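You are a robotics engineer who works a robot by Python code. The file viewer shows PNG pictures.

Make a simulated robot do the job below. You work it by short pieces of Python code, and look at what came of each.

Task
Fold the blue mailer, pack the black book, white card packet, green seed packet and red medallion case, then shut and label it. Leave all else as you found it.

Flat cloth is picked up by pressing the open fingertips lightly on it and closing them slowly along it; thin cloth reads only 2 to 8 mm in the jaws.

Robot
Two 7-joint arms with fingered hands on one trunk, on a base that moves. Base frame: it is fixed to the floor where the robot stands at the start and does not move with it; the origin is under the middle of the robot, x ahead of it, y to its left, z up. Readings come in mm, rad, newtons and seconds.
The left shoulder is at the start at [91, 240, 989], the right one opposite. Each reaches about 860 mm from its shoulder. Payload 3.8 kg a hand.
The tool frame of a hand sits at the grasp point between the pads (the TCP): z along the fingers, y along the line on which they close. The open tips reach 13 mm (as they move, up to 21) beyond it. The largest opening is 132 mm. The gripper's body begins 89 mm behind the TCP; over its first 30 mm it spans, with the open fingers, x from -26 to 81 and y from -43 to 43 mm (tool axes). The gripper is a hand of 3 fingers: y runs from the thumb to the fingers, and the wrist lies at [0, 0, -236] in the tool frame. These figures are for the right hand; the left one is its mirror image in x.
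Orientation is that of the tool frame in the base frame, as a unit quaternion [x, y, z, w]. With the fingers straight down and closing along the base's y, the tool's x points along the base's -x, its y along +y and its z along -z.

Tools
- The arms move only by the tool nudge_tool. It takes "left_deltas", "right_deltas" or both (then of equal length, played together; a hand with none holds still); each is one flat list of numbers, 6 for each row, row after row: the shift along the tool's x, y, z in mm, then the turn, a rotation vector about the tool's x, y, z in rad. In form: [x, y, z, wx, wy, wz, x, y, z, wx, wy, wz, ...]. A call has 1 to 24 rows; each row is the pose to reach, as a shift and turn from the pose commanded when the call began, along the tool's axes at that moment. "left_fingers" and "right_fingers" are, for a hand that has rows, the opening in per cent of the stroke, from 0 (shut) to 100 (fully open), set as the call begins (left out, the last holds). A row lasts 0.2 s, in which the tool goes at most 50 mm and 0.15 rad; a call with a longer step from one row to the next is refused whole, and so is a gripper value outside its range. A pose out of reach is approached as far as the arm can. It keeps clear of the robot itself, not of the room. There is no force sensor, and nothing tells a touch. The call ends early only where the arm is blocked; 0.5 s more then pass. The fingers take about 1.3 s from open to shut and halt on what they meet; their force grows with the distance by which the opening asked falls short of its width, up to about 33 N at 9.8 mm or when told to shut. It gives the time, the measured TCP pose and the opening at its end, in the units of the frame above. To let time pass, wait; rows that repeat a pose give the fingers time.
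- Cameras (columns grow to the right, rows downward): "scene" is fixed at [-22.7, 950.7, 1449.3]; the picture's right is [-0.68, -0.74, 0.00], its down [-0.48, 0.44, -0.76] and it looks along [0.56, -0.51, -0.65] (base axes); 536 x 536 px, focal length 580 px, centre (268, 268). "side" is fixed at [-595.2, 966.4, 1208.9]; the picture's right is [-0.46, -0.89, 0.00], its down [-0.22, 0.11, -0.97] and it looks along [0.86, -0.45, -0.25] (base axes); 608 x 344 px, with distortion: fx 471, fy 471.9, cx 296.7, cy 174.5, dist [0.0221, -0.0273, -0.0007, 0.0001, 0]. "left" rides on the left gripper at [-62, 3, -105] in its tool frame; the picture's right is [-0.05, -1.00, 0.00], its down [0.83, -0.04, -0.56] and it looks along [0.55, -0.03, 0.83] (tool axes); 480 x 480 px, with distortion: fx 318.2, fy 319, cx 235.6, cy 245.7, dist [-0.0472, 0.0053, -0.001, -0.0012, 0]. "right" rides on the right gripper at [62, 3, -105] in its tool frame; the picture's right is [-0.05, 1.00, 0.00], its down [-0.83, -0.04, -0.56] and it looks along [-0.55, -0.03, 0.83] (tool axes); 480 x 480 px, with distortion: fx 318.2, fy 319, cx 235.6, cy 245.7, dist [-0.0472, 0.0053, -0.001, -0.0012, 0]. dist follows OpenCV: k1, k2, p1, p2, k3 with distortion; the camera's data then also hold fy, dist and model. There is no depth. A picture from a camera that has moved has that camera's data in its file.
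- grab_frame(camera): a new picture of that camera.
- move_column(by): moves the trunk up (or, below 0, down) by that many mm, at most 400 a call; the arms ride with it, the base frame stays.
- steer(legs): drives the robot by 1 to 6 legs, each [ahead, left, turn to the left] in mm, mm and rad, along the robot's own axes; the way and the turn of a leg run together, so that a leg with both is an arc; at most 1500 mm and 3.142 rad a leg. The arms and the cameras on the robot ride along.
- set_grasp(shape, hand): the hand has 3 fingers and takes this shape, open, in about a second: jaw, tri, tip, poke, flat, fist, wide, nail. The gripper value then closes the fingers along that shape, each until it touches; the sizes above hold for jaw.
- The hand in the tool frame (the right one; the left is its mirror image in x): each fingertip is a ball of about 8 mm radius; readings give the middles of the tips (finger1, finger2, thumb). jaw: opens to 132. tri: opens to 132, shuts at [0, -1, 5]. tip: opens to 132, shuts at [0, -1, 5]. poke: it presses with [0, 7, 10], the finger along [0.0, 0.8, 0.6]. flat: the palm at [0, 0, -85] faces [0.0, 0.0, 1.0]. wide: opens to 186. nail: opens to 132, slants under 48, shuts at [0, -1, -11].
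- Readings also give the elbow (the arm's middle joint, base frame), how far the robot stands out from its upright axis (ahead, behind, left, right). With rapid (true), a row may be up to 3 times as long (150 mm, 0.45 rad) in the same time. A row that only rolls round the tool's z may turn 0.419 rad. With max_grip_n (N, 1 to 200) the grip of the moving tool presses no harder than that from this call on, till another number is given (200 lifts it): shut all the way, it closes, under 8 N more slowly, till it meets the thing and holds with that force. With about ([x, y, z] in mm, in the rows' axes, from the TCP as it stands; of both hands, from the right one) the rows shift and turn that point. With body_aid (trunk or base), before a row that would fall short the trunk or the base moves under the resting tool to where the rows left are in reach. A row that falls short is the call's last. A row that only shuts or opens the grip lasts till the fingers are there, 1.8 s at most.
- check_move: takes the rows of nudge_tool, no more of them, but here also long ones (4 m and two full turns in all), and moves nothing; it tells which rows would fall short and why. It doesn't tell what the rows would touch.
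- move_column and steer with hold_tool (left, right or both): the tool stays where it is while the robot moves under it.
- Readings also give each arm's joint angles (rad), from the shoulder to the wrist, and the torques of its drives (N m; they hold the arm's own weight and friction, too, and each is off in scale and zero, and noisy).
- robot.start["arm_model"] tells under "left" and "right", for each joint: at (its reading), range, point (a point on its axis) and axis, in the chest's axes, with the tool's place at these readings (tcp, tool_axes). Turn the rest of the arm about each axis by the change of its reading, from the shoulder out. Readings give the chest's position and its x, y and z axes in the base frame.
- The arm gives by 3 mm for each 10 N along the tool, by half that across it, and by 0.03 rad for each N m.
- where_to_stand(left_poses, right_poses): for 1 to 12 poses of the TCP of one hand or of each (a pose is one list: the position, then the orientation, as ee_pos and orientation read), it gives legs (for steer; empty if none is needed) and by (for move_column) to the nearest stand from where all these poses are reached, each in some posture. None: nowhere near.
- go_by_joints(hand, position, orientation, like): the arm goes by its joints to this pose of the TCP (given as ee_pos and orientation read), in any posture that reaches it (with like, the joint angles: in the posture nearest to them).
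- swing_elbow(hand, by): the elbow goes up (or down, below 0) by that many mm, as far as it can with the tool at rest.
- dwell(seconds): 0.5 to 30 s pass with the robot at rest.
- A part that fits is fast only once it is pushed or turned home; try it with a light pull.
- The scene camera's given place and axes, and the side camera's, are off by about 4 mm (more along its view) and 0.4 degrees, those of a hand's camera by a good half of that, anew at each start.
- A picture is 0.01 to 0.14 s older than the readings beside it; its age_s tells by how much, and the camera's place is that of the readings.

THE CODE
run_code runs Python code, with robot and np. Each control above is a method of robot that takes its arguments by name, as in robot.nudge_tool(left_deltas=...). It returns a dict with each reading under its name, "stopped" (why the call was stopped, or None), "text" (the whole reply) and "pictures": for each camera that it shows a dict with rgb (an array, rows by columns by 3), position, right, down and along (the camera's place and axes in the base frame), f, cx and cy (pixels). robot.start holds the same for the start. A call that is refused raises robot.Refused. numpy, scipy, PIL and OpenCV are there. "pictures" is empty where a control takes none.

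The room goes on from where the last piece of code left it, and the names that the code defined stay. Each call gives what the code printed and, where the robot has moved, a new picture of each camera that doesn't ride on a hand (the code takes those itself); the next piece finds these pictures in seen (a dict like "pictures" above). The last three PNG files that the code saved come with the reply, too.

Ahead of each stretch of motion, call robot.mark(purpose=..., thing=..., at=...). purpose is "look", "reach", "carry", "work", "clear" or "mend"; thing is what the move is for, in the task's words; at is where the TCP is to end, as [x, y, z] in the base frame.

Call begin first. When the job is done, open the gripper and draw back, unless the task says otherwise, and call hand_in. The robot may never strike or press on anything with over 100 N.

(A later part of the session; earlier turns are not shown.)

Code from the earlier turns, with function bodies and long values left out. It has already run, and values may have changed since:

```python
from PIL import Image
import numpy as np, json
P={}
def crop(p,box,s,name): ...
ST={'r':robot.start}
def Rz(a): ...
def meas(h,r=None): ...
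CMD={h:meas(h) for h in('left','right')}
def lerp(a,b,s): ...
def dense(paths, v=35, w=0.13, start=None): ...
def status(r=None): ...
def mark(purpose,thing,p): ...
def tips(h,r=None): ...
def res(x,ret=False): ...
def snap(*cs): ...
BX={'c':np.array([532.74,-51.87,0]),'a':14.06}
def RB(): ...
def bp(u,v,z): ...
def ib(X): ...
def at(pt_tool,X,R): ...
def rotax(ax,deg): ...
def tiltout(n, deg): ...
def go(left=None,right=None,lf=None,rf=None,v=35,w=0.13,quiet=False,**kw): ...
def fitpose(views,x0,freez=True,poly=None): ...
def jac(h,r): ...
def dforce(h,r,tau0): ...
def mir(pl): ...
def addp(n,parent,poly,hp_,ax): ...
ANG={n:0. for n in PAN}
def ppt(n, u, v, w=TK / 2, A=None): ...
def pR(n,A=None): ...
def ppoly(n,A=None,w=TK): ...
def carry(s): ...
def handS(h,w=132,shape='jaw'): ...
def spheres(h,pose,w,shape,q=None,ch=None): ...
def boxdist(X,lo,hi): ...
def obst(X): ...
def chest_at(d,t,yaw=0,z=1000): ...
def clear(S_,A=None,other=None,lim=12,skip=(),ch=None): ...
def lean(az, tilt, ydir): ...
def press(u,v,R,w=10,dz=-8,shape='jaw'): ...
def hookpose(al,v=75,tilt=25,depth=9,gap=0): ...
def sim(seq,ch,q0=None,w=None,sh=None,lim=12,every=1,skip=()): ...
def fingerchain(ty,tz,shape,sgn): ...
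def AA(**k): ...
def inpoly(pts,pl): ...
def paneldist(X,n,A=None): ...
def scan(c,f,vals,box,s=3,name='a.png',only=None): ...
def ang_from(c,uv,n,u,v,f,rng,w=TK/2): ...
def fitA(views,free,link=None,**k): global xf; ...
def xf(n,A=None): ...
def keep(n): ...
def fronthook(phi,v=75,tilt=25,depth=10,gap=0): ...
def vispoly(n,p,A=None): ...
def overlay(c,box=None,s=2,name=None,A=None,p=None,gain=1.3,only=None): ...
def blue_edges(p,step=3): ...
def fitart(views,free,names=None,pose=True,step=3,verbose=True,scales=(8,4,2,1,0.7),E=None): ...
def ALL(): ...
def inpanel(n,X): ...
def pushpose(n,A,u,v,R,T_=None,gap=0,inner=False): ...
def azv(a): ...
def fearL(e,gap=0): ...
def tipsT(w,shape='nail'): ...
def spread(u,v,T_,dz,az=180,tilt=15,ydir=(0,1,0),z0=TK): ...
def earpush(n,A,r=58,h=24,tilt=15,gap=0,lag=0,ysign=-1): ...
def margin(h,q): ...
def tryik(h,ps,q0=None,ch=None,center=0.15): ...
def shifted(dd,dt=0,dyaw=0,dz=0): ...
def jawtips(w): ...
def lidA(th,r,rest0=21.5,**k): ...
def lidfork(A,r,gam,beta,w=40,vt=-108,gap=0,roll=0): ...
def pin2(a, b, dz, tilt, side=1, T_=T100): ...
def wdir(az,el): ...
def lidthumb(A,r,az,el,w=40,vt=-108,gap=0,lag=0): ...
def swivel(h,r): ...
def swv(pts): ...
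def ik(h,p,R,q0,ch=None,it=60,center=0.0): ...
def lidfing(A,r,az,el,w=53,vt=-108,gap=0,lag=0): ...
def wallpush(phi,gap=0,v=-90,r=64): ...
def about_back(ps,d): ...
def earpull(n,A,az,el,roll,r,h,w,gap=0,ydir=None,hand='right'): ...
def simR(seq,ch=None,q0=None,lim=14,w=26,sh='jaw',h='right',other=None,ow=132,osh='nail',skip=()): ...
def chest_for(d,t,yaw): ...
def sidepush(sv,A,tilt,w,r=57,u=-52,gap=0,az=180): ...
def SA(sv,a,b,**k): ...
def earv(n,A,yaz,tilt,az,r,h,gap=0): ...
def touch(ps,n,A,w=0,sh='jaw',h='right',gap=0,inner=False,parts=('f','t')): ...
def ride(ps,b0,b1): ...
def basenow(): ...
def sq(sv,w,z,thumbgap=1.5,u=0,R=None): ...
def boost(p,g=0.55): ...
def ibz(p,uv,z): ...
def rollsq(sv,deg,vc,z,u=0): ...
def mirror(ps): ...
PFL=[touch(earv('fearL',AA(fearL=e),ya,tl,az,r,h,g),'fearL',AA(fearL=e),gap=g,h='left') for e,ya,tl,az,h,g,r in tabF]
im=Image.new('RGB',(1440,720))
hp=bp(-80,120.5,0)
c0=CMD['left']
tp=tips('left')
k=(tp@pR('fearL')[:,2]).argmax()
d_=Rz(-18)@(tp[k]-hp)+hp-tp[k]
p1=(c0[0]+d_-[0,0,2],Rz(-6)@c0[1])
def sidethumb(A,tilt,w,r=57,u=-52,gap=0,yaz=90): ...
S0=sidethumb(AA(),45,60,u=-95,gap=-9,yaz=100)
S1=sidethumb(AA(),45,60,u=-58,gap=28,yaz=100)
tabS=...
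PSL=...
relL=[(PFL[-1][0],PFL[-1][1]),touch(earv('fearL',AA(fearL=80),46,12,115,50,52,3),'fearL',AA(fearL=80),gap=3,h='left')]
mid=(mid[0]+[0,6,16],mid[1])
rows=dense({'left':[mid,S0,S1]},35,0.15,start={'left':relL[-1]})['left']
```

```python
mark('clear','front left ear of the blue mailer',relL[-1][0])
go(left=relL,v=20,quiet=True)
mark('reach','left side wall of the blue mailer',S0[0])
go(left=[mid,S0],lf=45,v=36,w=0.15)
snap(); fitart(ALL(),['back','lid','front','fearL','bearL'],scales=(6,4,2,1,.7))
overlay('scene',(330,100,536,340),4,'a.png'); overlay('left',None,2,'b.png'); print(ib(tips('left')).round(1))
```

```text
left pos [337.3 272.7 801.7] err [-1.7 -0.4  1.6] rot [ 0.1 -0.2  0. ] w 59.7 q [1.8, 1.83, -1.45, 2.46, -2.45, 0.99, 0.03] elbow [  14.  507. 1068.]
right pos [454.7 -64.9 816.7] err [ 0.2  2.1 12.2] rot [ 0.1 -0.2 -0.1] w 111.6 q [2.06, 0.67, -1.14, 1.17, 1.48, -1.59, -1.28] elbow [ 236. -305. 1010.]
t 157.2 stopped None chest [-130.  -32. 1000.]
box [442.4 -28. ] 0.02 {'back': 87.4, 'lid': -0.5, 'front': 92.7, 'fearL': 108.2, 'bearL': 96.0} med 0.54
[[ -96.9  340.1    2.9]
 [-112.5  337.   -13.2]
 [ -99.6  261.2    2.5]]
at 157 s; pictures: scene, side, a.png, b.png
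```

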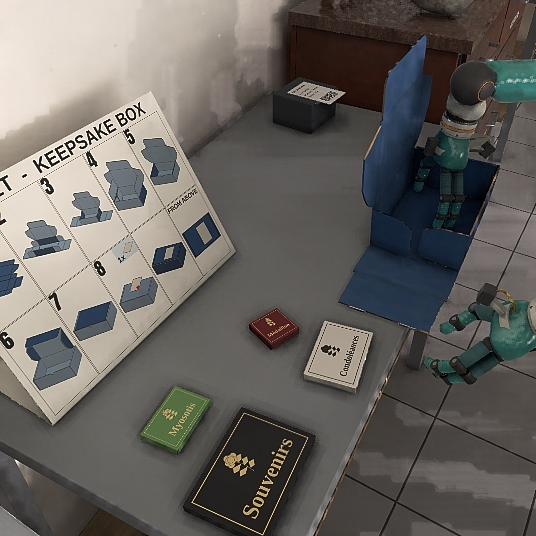

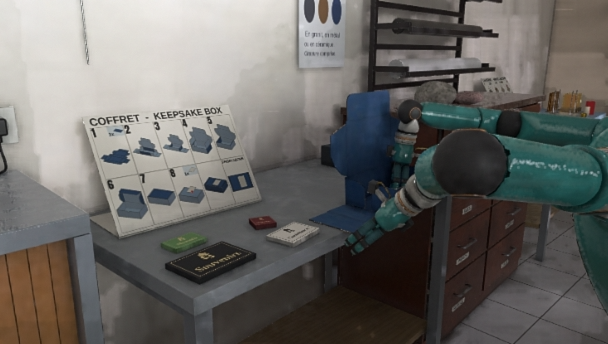

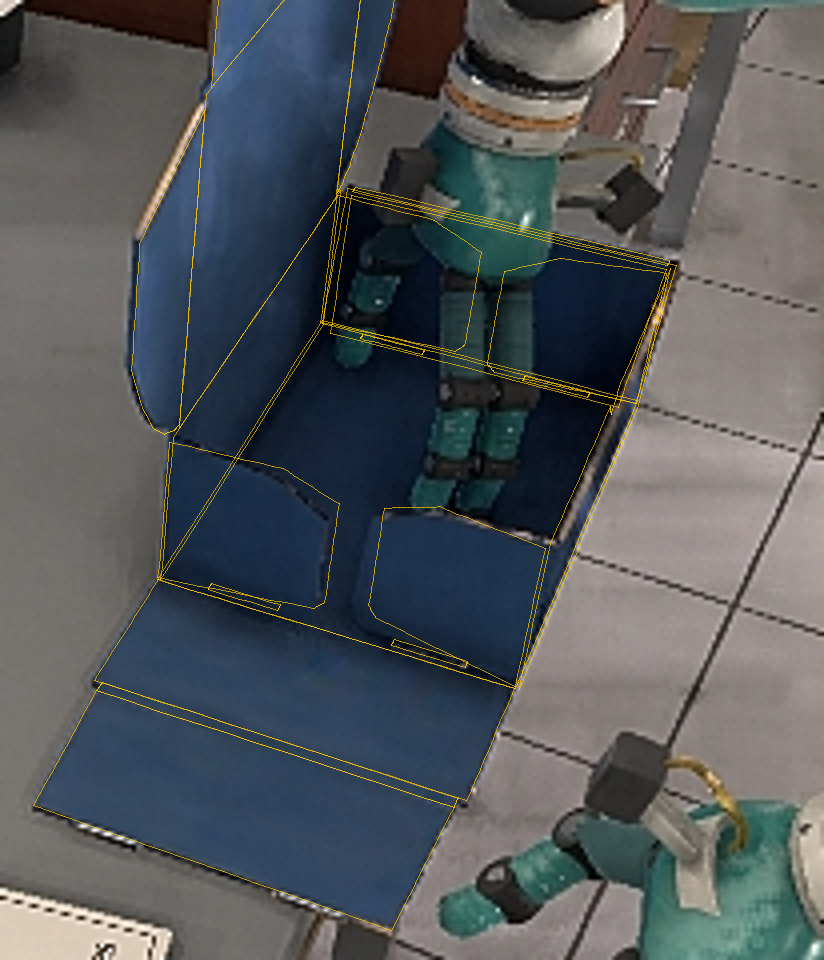

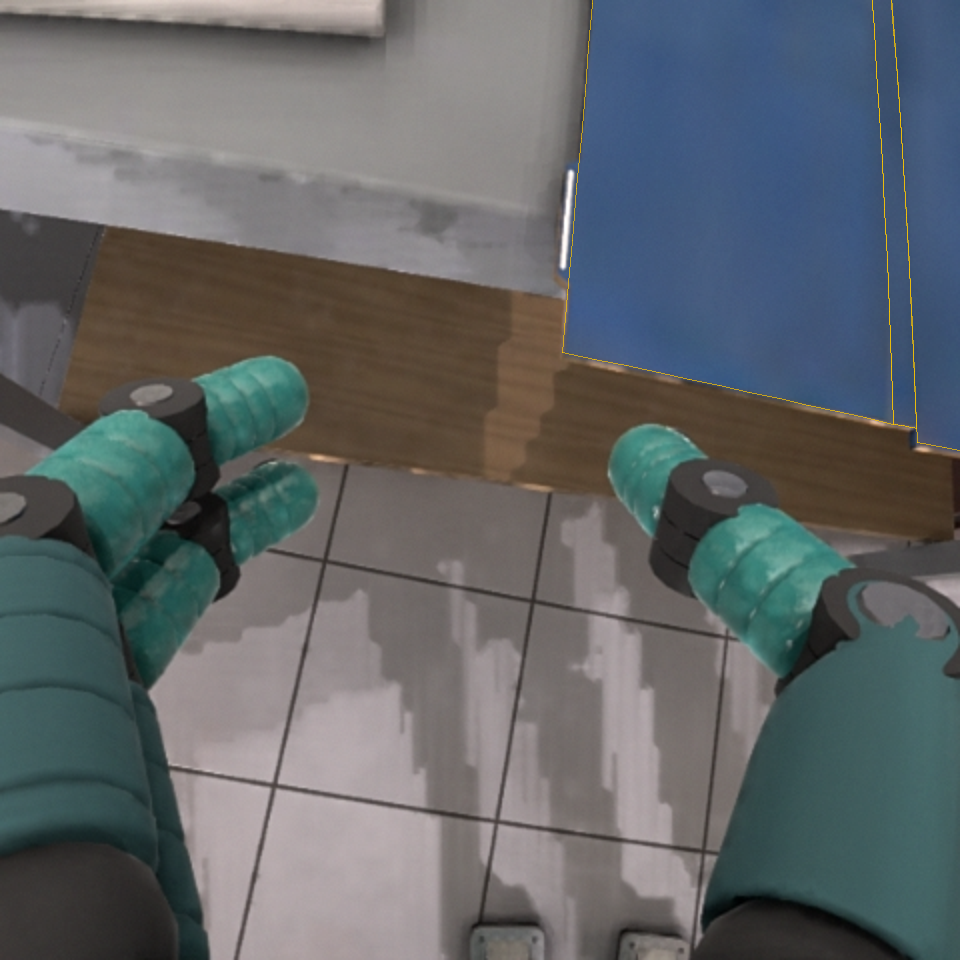

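```python
BX['c']=np.array([441.3,-28.4,0]); BX['a']=0; ANG.update(back=86,lid=1.5,front=90,fearL=98,bearL=86)
S1=sidethumb(AA(),45,60,u=-58,gap=28,yaz=100)
PSL=[touch(sidethumb(SA(1,a,b),tl,60,u=u,yaz=ya,r=57 if b==0 else 55),'innerL',SA(1,a,b),60,parts=('t',),h='left') for a,b,tl,u,ya in tabS]
mark('work','left side wall of the blue mailer',PSL[-1][0])
go(left=[S1]+PSL[:5],v=[22,20,22,24,24,20],w=0.13,quiet=True)
snap('scene','left'); ANG.update(SA(1,82,16)); overlay('scene',(330,100,536,340),4,'a.png'); overlay('left',None,2,'b.png'); status()
```

```text
left pos [424.5 159.  944.7] err [ 0.3  2.2 -0.1] rot [-0.1  0.2 -0.3] w 59.4 q [2.31, 1.21, -1.32, 1.61, -1.49, 1.59, -0.64] elbow [ 171.  380. 1107.]
right pos [455.2 -65.9 817.4] err [ 0.7  1.1 12.9] rot [ 0.1 -0.5 -0.6] w 112.9 q [2.06, 0.67, -1.14, 1.17, 1.48, -1.59, -1.27] elbow [ 236. -305. 1010.]
t 161.0 stopped None chest [-130.  -32. 1000.]
at 161 s; pictures: scene, side, a.png, b.png
```

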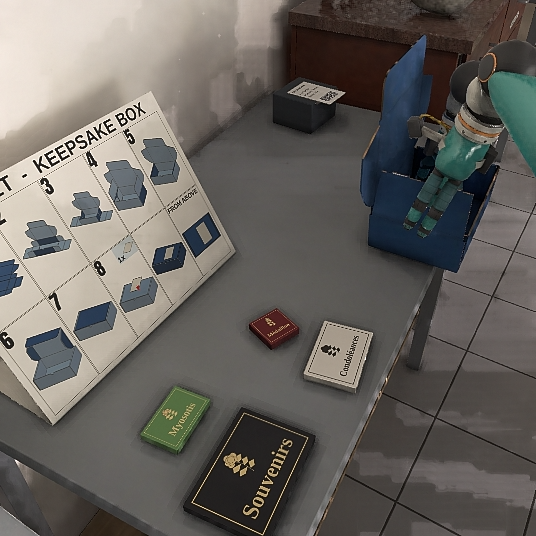

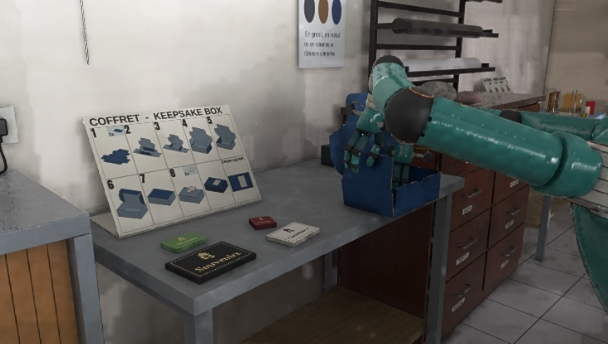

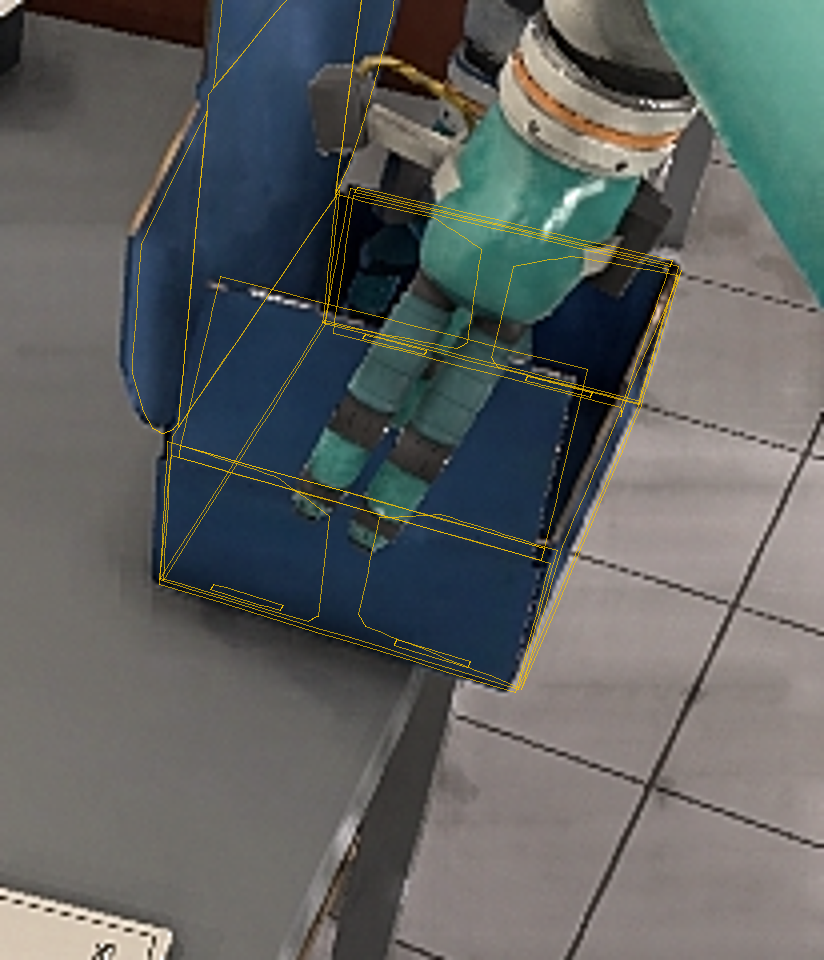

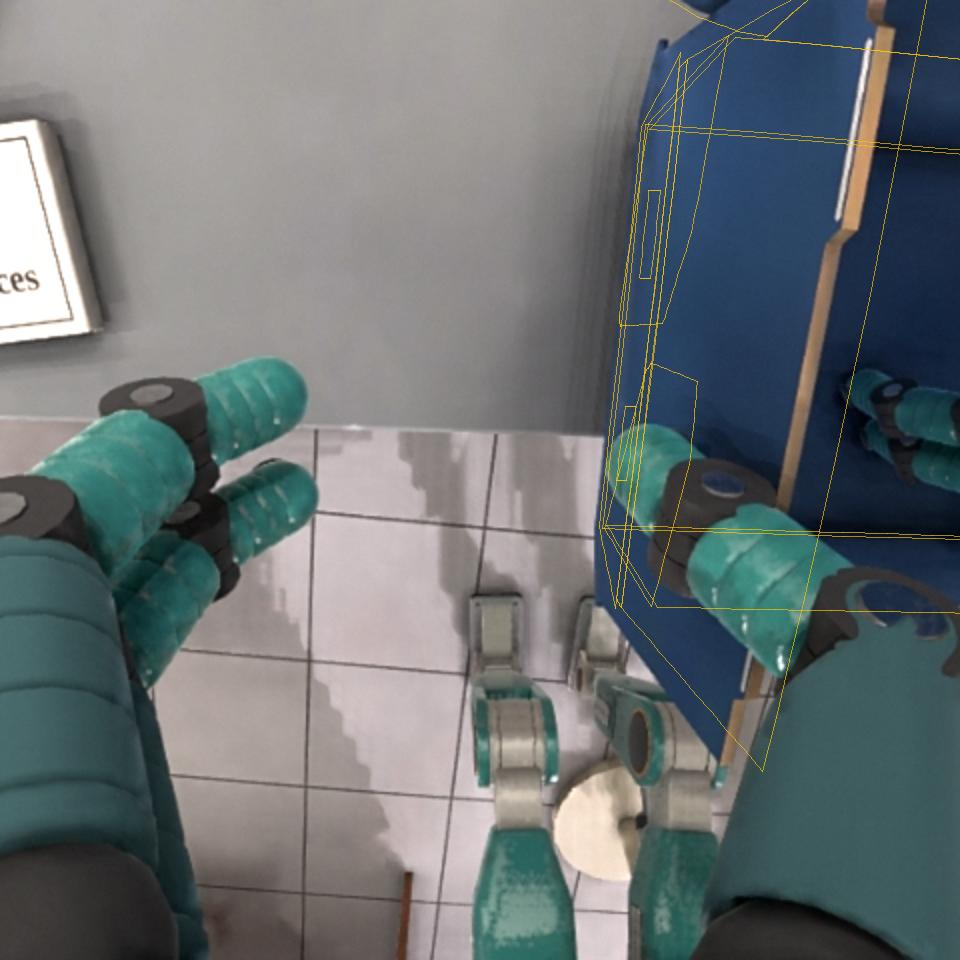

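```python
snap(); ANG.update(SA(1,80,16)); fitart(ALL(),['back','lid','sideL','spineL','front'],scales=(8,4,2,1,.7)); keep('SL80')
PSL=[touch(sidethumb(SA(1,a,b),tl,60,u=u,yaz=ya,r=55),'innerL',SA(1,a,b),60,parts=('t',),h='left') for a,b,tl,u,ya in tabS[5:]]
q=simR([(p_,SA(1,t[0],t[1]),60) for p_,t in zip(PSL,tabS[5:])],h='left',ow=112,osh='jaw',lim=14)
print(clear(spheres('right',meas('right'),112,'jaw'),SA(1,90,100),None,25),clear(spheres('right',meas('right'),112,'jaw'),SA(1,90,120),None,25))
go(left=PSL,v=18,w=0.13)
snap(); ANG.update(SA(1,88,108)); fitart(ALL(),['back','lid','sideL','spineL','innerL','front'],scales=(8,4,2,1,.7))
overlay('scene',(330,100,536,340),4,'a.png'); overlay('left',None,2,'b.png'); print(ib(tips('left')).round(1))
```

```text
box [442.7 -26.2] -0.71 {'back': 86.0, 'lid': 1.2, 'sideL': 78.6, 'spineL': 10.0, 'front': 93.9} med 0.65
0 ok m0.41 j1 q7 -0.7 elb [ 176.  333. 1155.] cab 502 ['t2-innerL 0']
1 ok m0.44 j1 q7 -0.7 elb [ 189.  313. 1147.] cab 479 ['t2-innerL 0']
2 ok m0.48 j1 q7 -0.7 elb [ 199.  300. 1138.] cab 465 ['t2-innerL 0']
3 ok m0.51 j1 q7 -0.7 elb [ 203.  297. 1129.] cab 458 ['f2-sideL 11', 'f2-spineL 11', 't2-innerL 0']
4 ok m0.55 j1 q7 -0.6 elb [ 206.  300. 1119.] cab 458 ['f2-bearL 8', 'f2-sideL 8', 'f2-spineL 10', 't2-innerL 0']
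['t2-base 1', 'f0-front 23', 't2-back 18', 'f1-innerL 16', 't0-bearR 13', 't0-sideR 16', 't0-spineR 13', 't0-innerR 9', 't2-slotbR 17', 't2-table 4'] ['t2-base 1', 'f0-front 23', 't2-back 18', 'f1-innerL 21', 't0-bearR 13', 't0-sideR 16', 't0-spineR 13', 't0-innerR 9', 't2-slotbR 17', 't2-table 4']
left pos [437.6  75.6 878.9] err [0.2 0.1 3.9] rot [-0.1 -0.1  0. ] w 60.8 q [2.27, 0.94, -1.39, 1.4, -1.46, 1.57, -0.6] elbow [ 219.  307. 1082.]
right pos [455.1 -66.  817.5] err [ 0.6  1.  13. ] rot [ 0.3 -0.3 -0.5] w 113.4 q [2.07, 0.67, -1.14, 1.17, 1.49, -1.6, -1.28] elbow [ 238. -307. 1006.]
t 163.7 stopped None chest [-128.  -30.  997.]
box [443.  -27.9] -0.37 {'back': 85.5, 'lid': 1.9, 'sideL': 90.0, 'spineL': 81.6, 'innerL': 24.3, 'front': 88.3} med 0.76
[[  6.2 141.6  75.5]
 [-16.3 141.4  72.1]
 [ -5.9  62.7  75.2]]
at 164 s; pictures: scene, side, a.png, b.png
```

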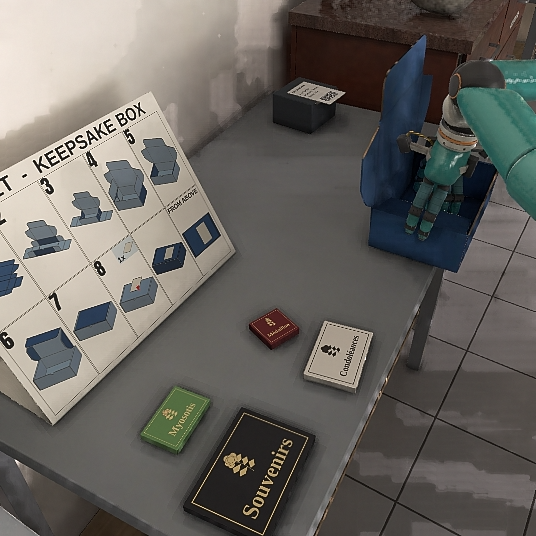

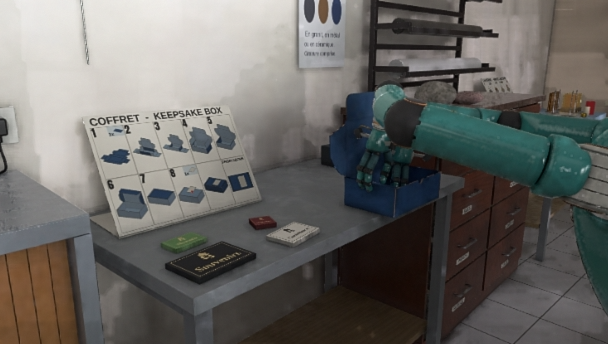

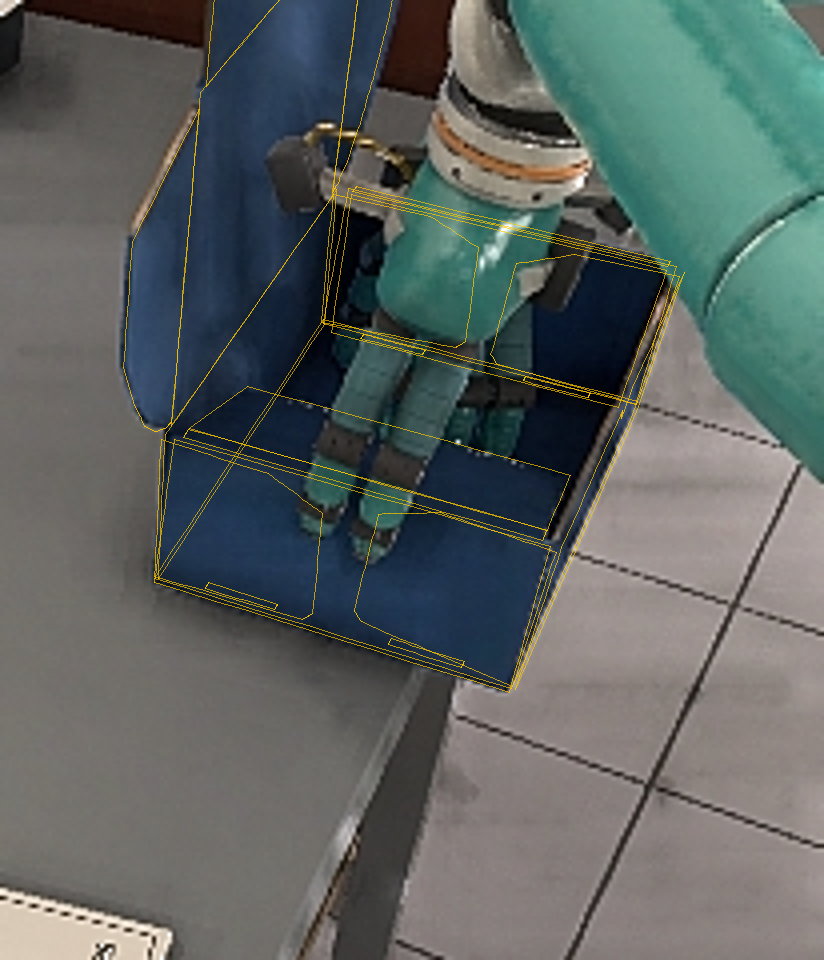

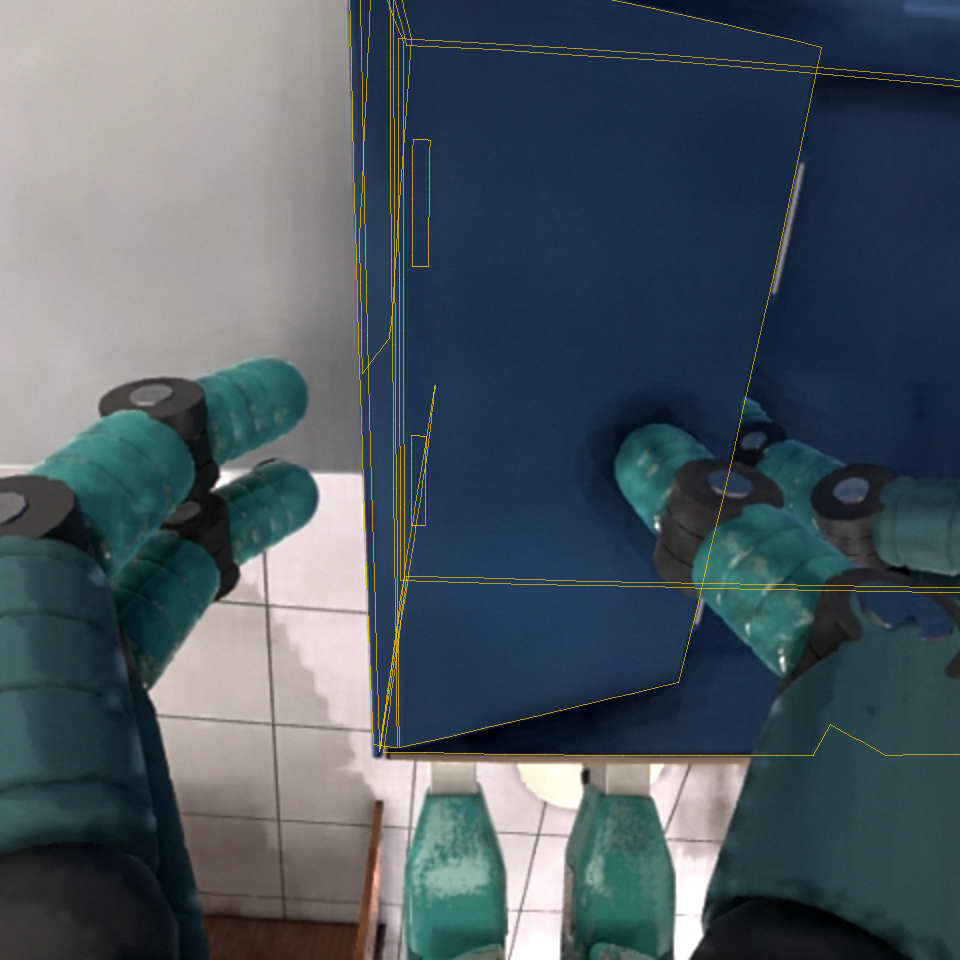

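```python
keep('SL106'); R8=lean(180,8,[0,1,0])
def sqL(w,z,gap=1.5,u=-4): return at([0,w/2+8,4.5],bp(u,123.7+8.3+gap,z),R8)
def rollL(deg,vc,z,u=-4): return at([0,0,4.5],bp(u,vc,z),rotax(RB()@[1,0,0],-deg)@R8)
print(ib(jawtips(18)@rollL(12,119,30)[1].T+rollL(12,119,30)[0]).round(1))
go(left=[sqL(47,57,3),sqL(47,44,1.5)],lf=36,v=14,quiet=True); print(ib(tips('left')).round(1).tolist(),ST['r']['left_grip_width'])
go(left=[sqL(34,36,3),sqL(34,28,1.5)],lf=26,v=14); print(ib(tips('left')).round(1).tolist())
snap(); ANG.update(SA(1,89,156))
overlay('scene',(330,100,536,340),4,'a.png'); overlay('left',None,2,'b.png'); crop(boost(P['left']),(0,0,480,480),2,'c.png')
```

```text
[[-15.8 135.2  24.5]
 [  7.9 135.9  27.8]
 [ -4.1 101.5  34.2]]
[[7.4, 131.5, 48.4], [-15.8, 131.8, 43.6], [-4.0, 70.4, 46.4]] 46.1
left pos [439.6  80.6 834.9] err [ 0.6 -0.   2.4] rot [-0.2 -0.1  0.1] w 37.6 q [2.2, 0.95, -1.41, 1.44, -1.51, 1.5, -0.58] elbow [ 215.  313. 1061.]
right pos [455.  -65.9 817.3] err [ 0.5  1.  12.8] rot [ 0.2 -0.5 -0.4] w 113.5 q [2.07, 0.67, -1.14, 1.17, 1.48, -1.6, -1.27] elbow [ 238. -307. 1006.]
t 165.5 stopped None chest [-128.  -31.  997.]
[[8.2, 132.6, 32.6], [-15.4, 133.3, 29.1], [-3.8, 82.4, 31.7]]
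at 166 s; pictures: scene, side, a.png, b.png, c.png
```

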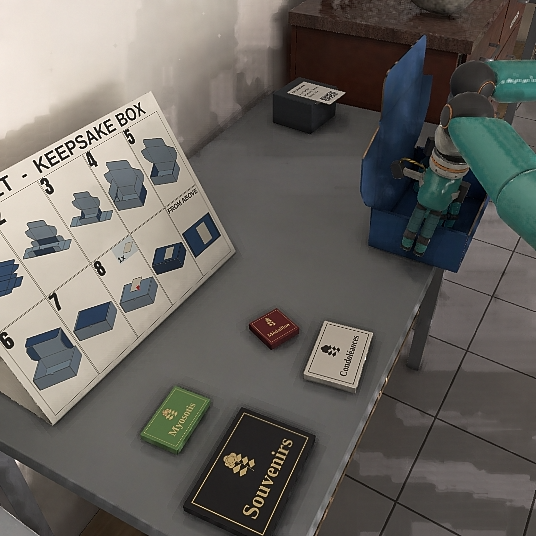

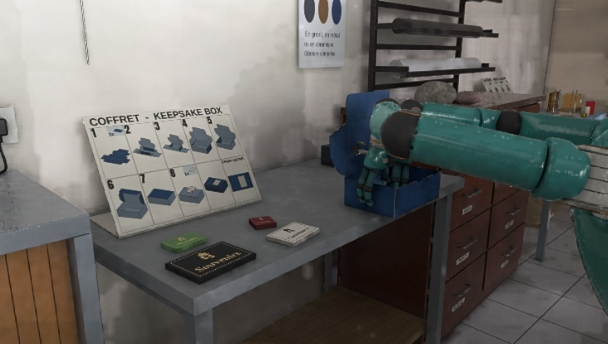

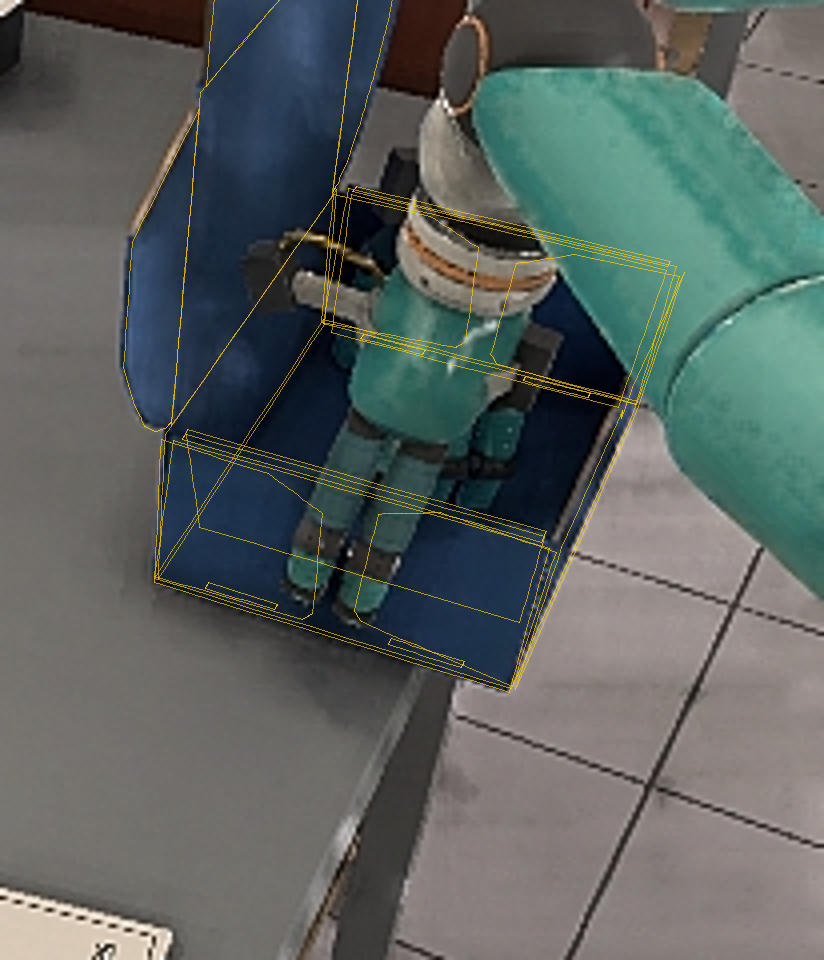

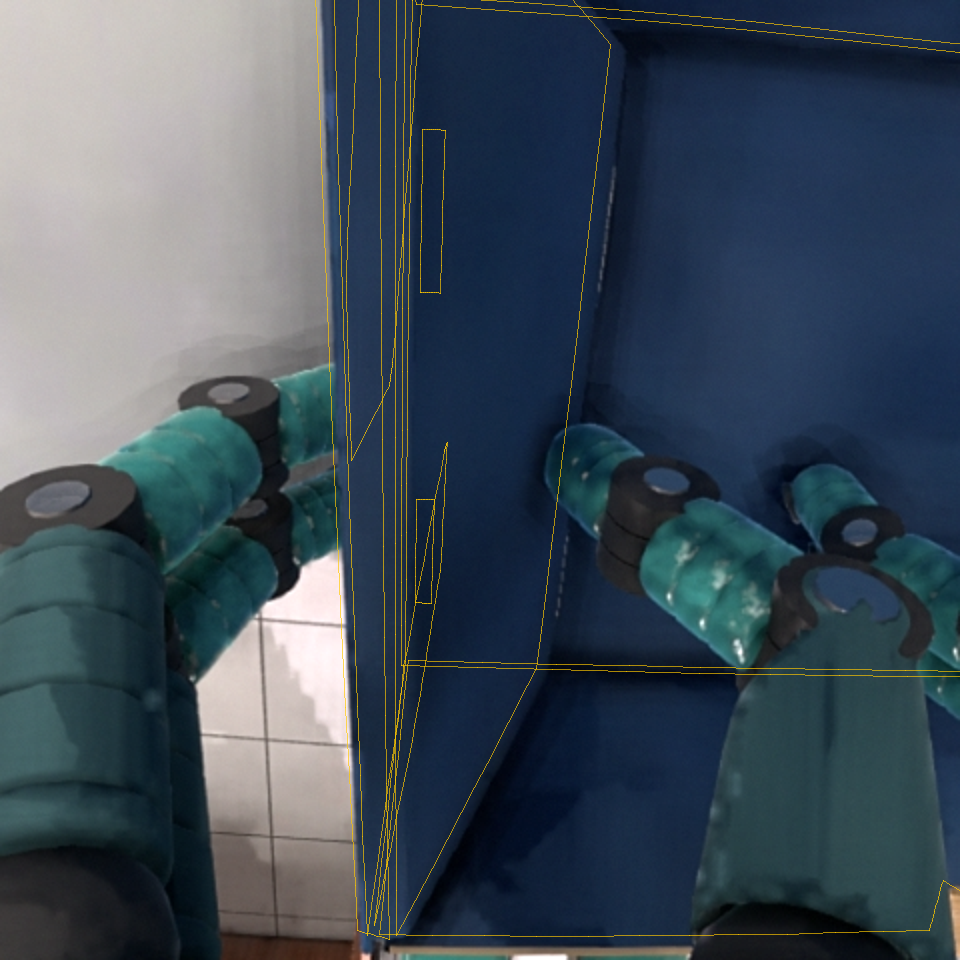

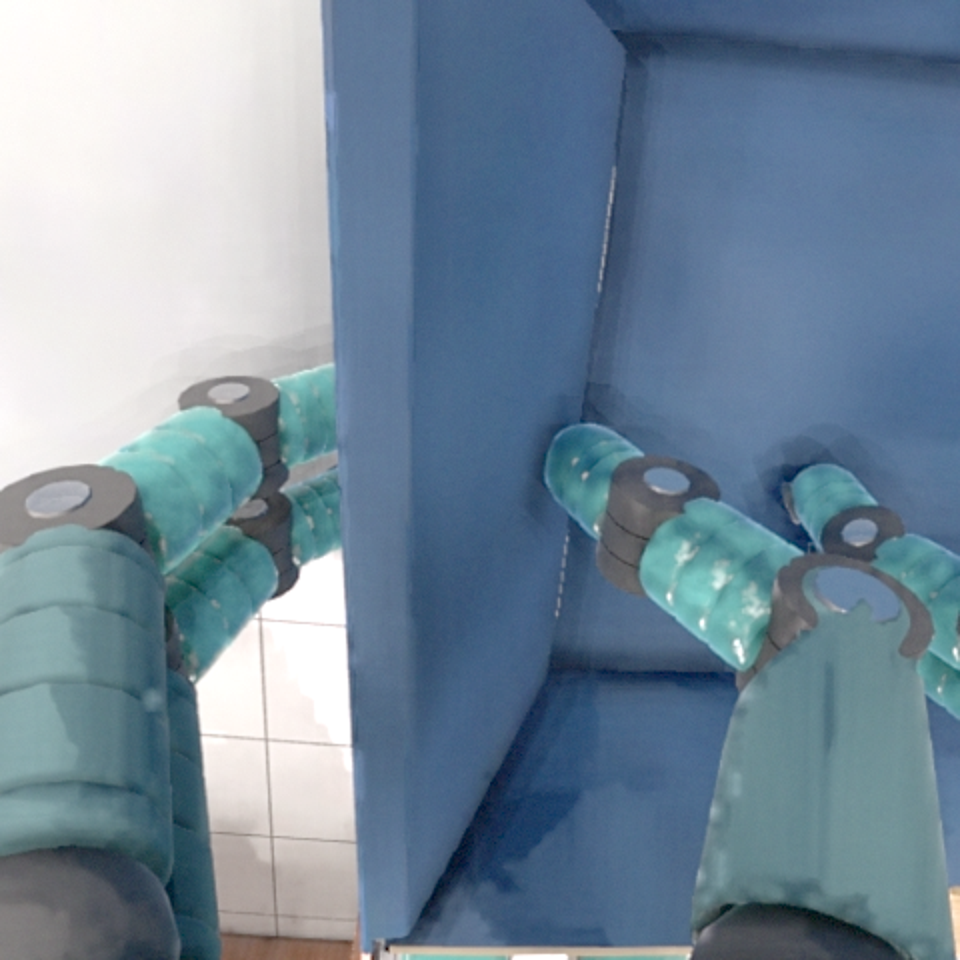

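```python
keep('SL154')
pa=rollL(4,116,30); pb=rollL(9,119,30.5); pc=rollL(13,119.5,31)
go(left=[pa,pb,pc,pc],lf=0,v=14,w=0.11,max_grip_n=200); t_=ib(tips('left')); print(t_.round(1).tolist()); gap=t_[:2,1].mean()-t_[2,1]; print(gap)
if gap<23:
    go(left=[rollL(5,120,32),rollL(-4,120,30)],v=14,w=0.14); print(ib(tips('left')).round(1).tolist())
snap(); ANG.update(SA(1,90,180))
overlay('scene',(330,100,536,340),4,'a.png'); overlay('left',None,2,'b.png'); crop(boost(P['left']),(0,0,480,480),2,'c.png')
```

```text
left pos [439.8  88.5 835.9] err [ 0.7 -4.1  0.6] rot [-0.1 -0.3 -0.2] w 24.1 q [2.1, 1.08, -1.31, 1.51, -1.42, 1.35, -0.66] elbow [ 201.  360. 1046.]
right pos [455.  -65.5 817.3] err [ 0.5  1.4 12.8] rot [-0.1 -0.6 -0.3] w 113.1 q [2.07, 0.67, -1.14, 1.18, 1.48, -1.6, -1.27] elbow [ 235. -311. 1008.]
t 167.0 stopped None chest [-128.  -31.  997.]
[[8.2, 129.2, 31.9], [-15.4, 130.2, 27.7], [-3.0, 94.9, 36.5]]
34.80424623530044
at 167 s; pictures: scene, side, a.png, b.png, c.png
```

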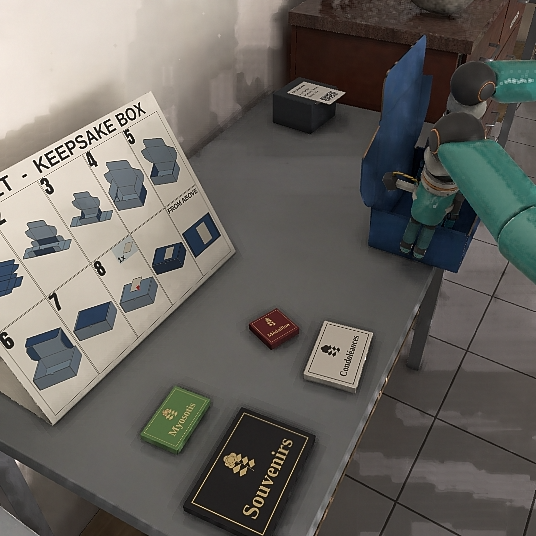

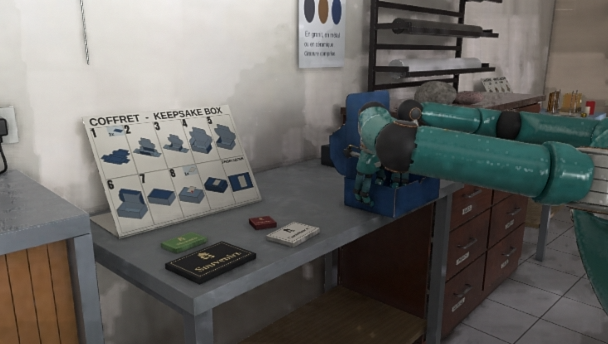

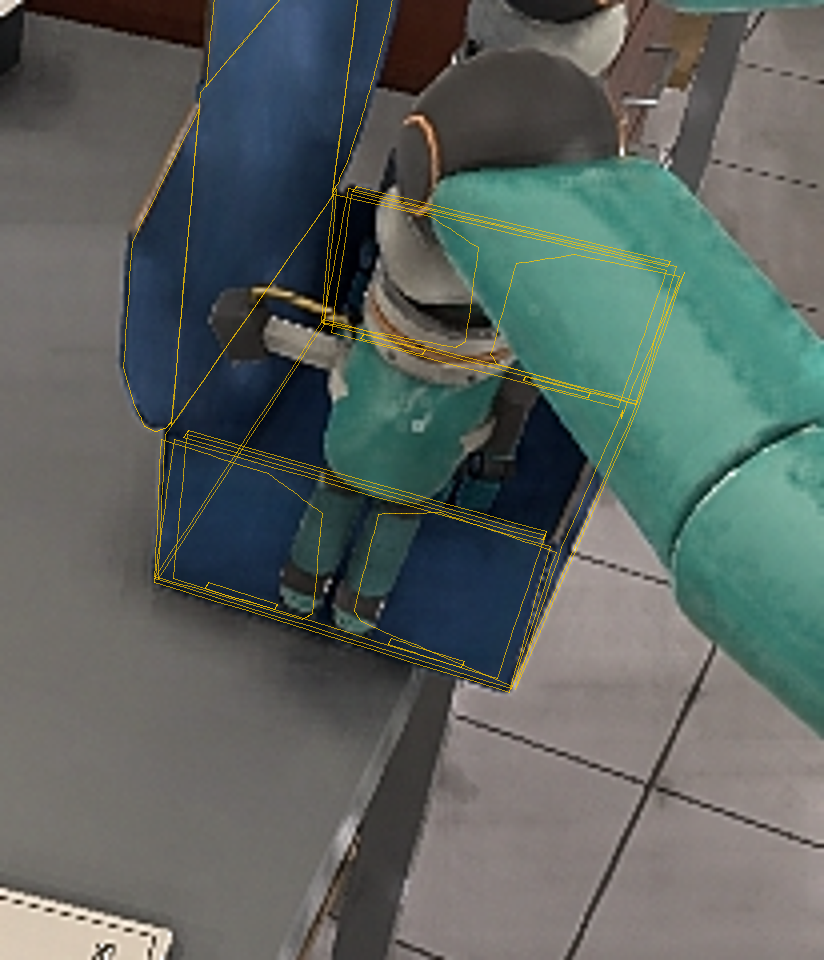

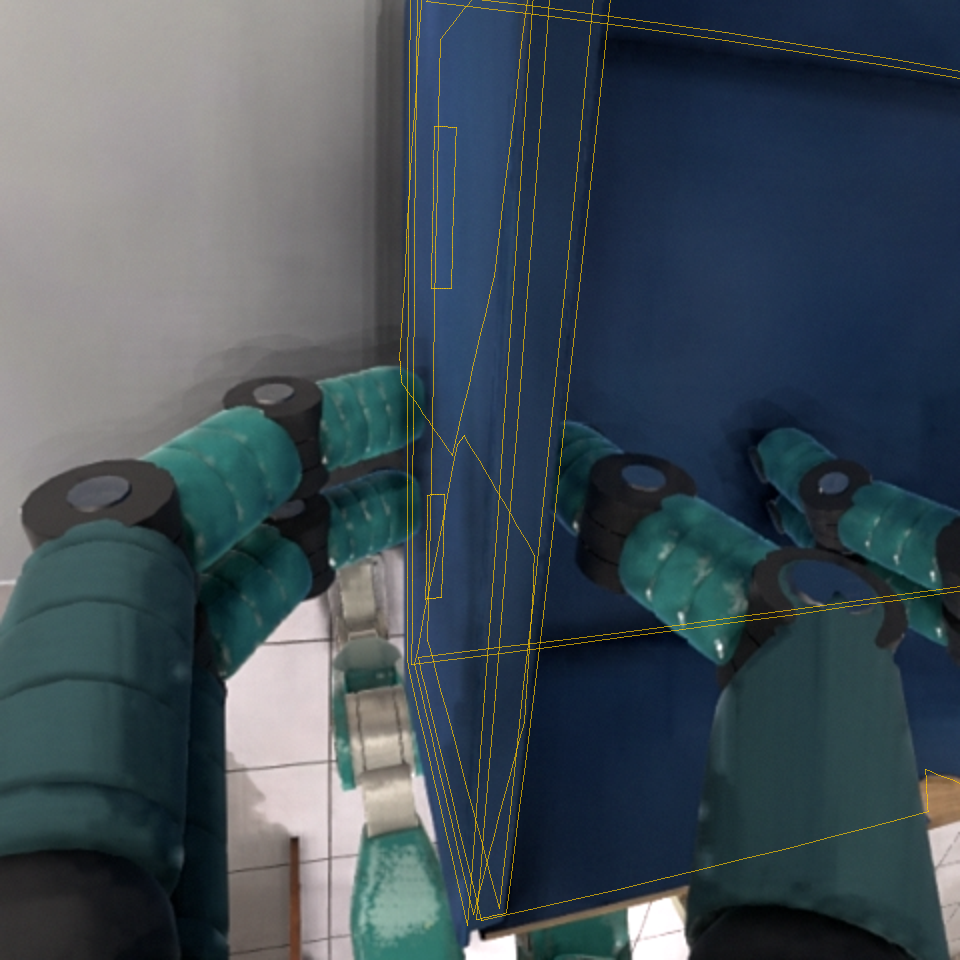

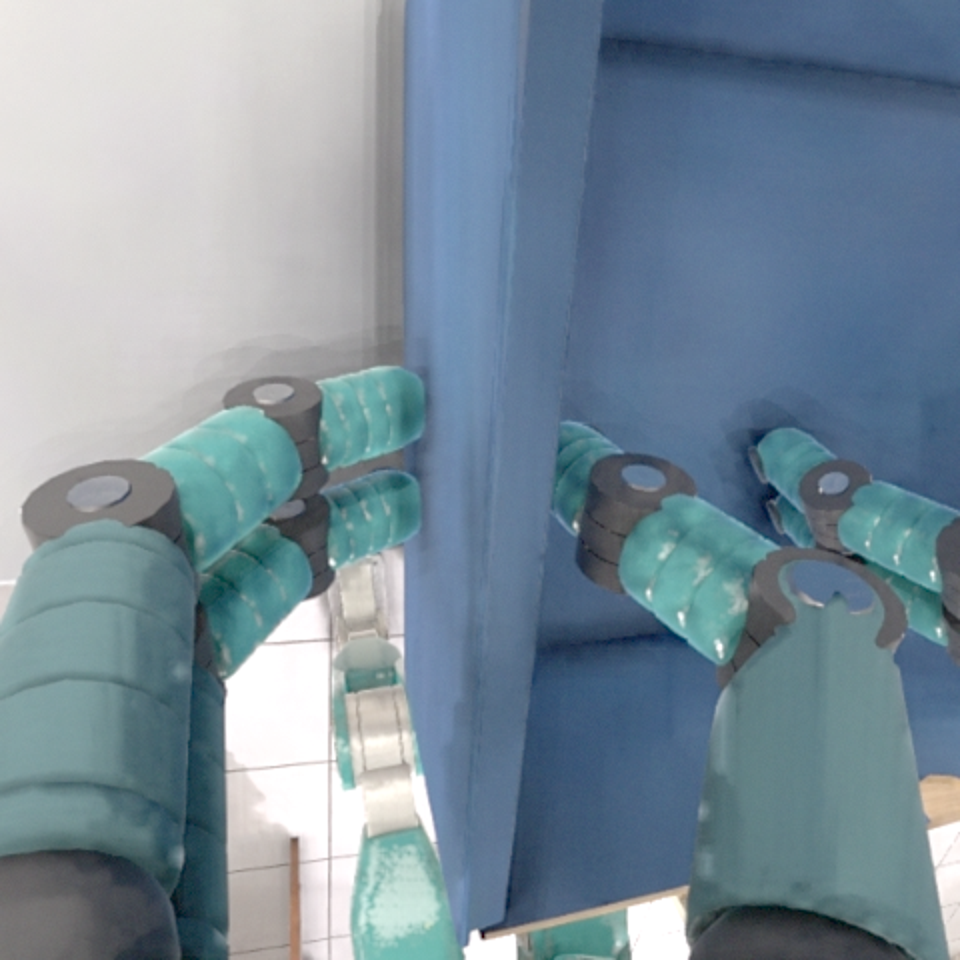

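```python
keep('SLstuck')
pa=rollL(18,116.5,33); pb=rollL(23,118,34.5)
go(left=[pa,pb,pb],lf=0,v=14,w=0.11); t_=ib(tips('left')); print(t_.round(1).tolist()); gap=t_[:2,1].mean()-t_[2,1]; print(gap)
snap()
overlay('scene',(330,100,536,340),4,'a.png'); crop(boost(P['right']),(0,0,480,480),2,'b.png'); crop(boost(P['left']),(0,0,480,480),2,'c.png')
```

```text
left pos [438.5  91.4 837.1] err [-0.6 -0.5 -1.5] rot [ 0.6 -0.2 -0.3] w 21.5 q [2.04, 1.16, -1.27, 1.52, -1.31, 1.24, -0.74] elbow [ 187.  383. 1039.]
right pos [456.2 -65.4 816.8] err [ 1.8  1.5 12.3] rot [ 0.2 -0.6 -0.4] w 113.1 q [2.07, 0.67, -1.14, 1.18, 1.48, -1.6, -1.27] elbow [ 240. -306. 1009.]
t 168.1 stopped None chest [-127.  -32.  996.]
[[7.3, 130.7, 31.0], [-17.0, 130.1, 27.5], [-4.4, 98.2, 41.1]]
32.207148731212186
at 168 s; pictures: scene, side, a.png, b.png, c.png
```

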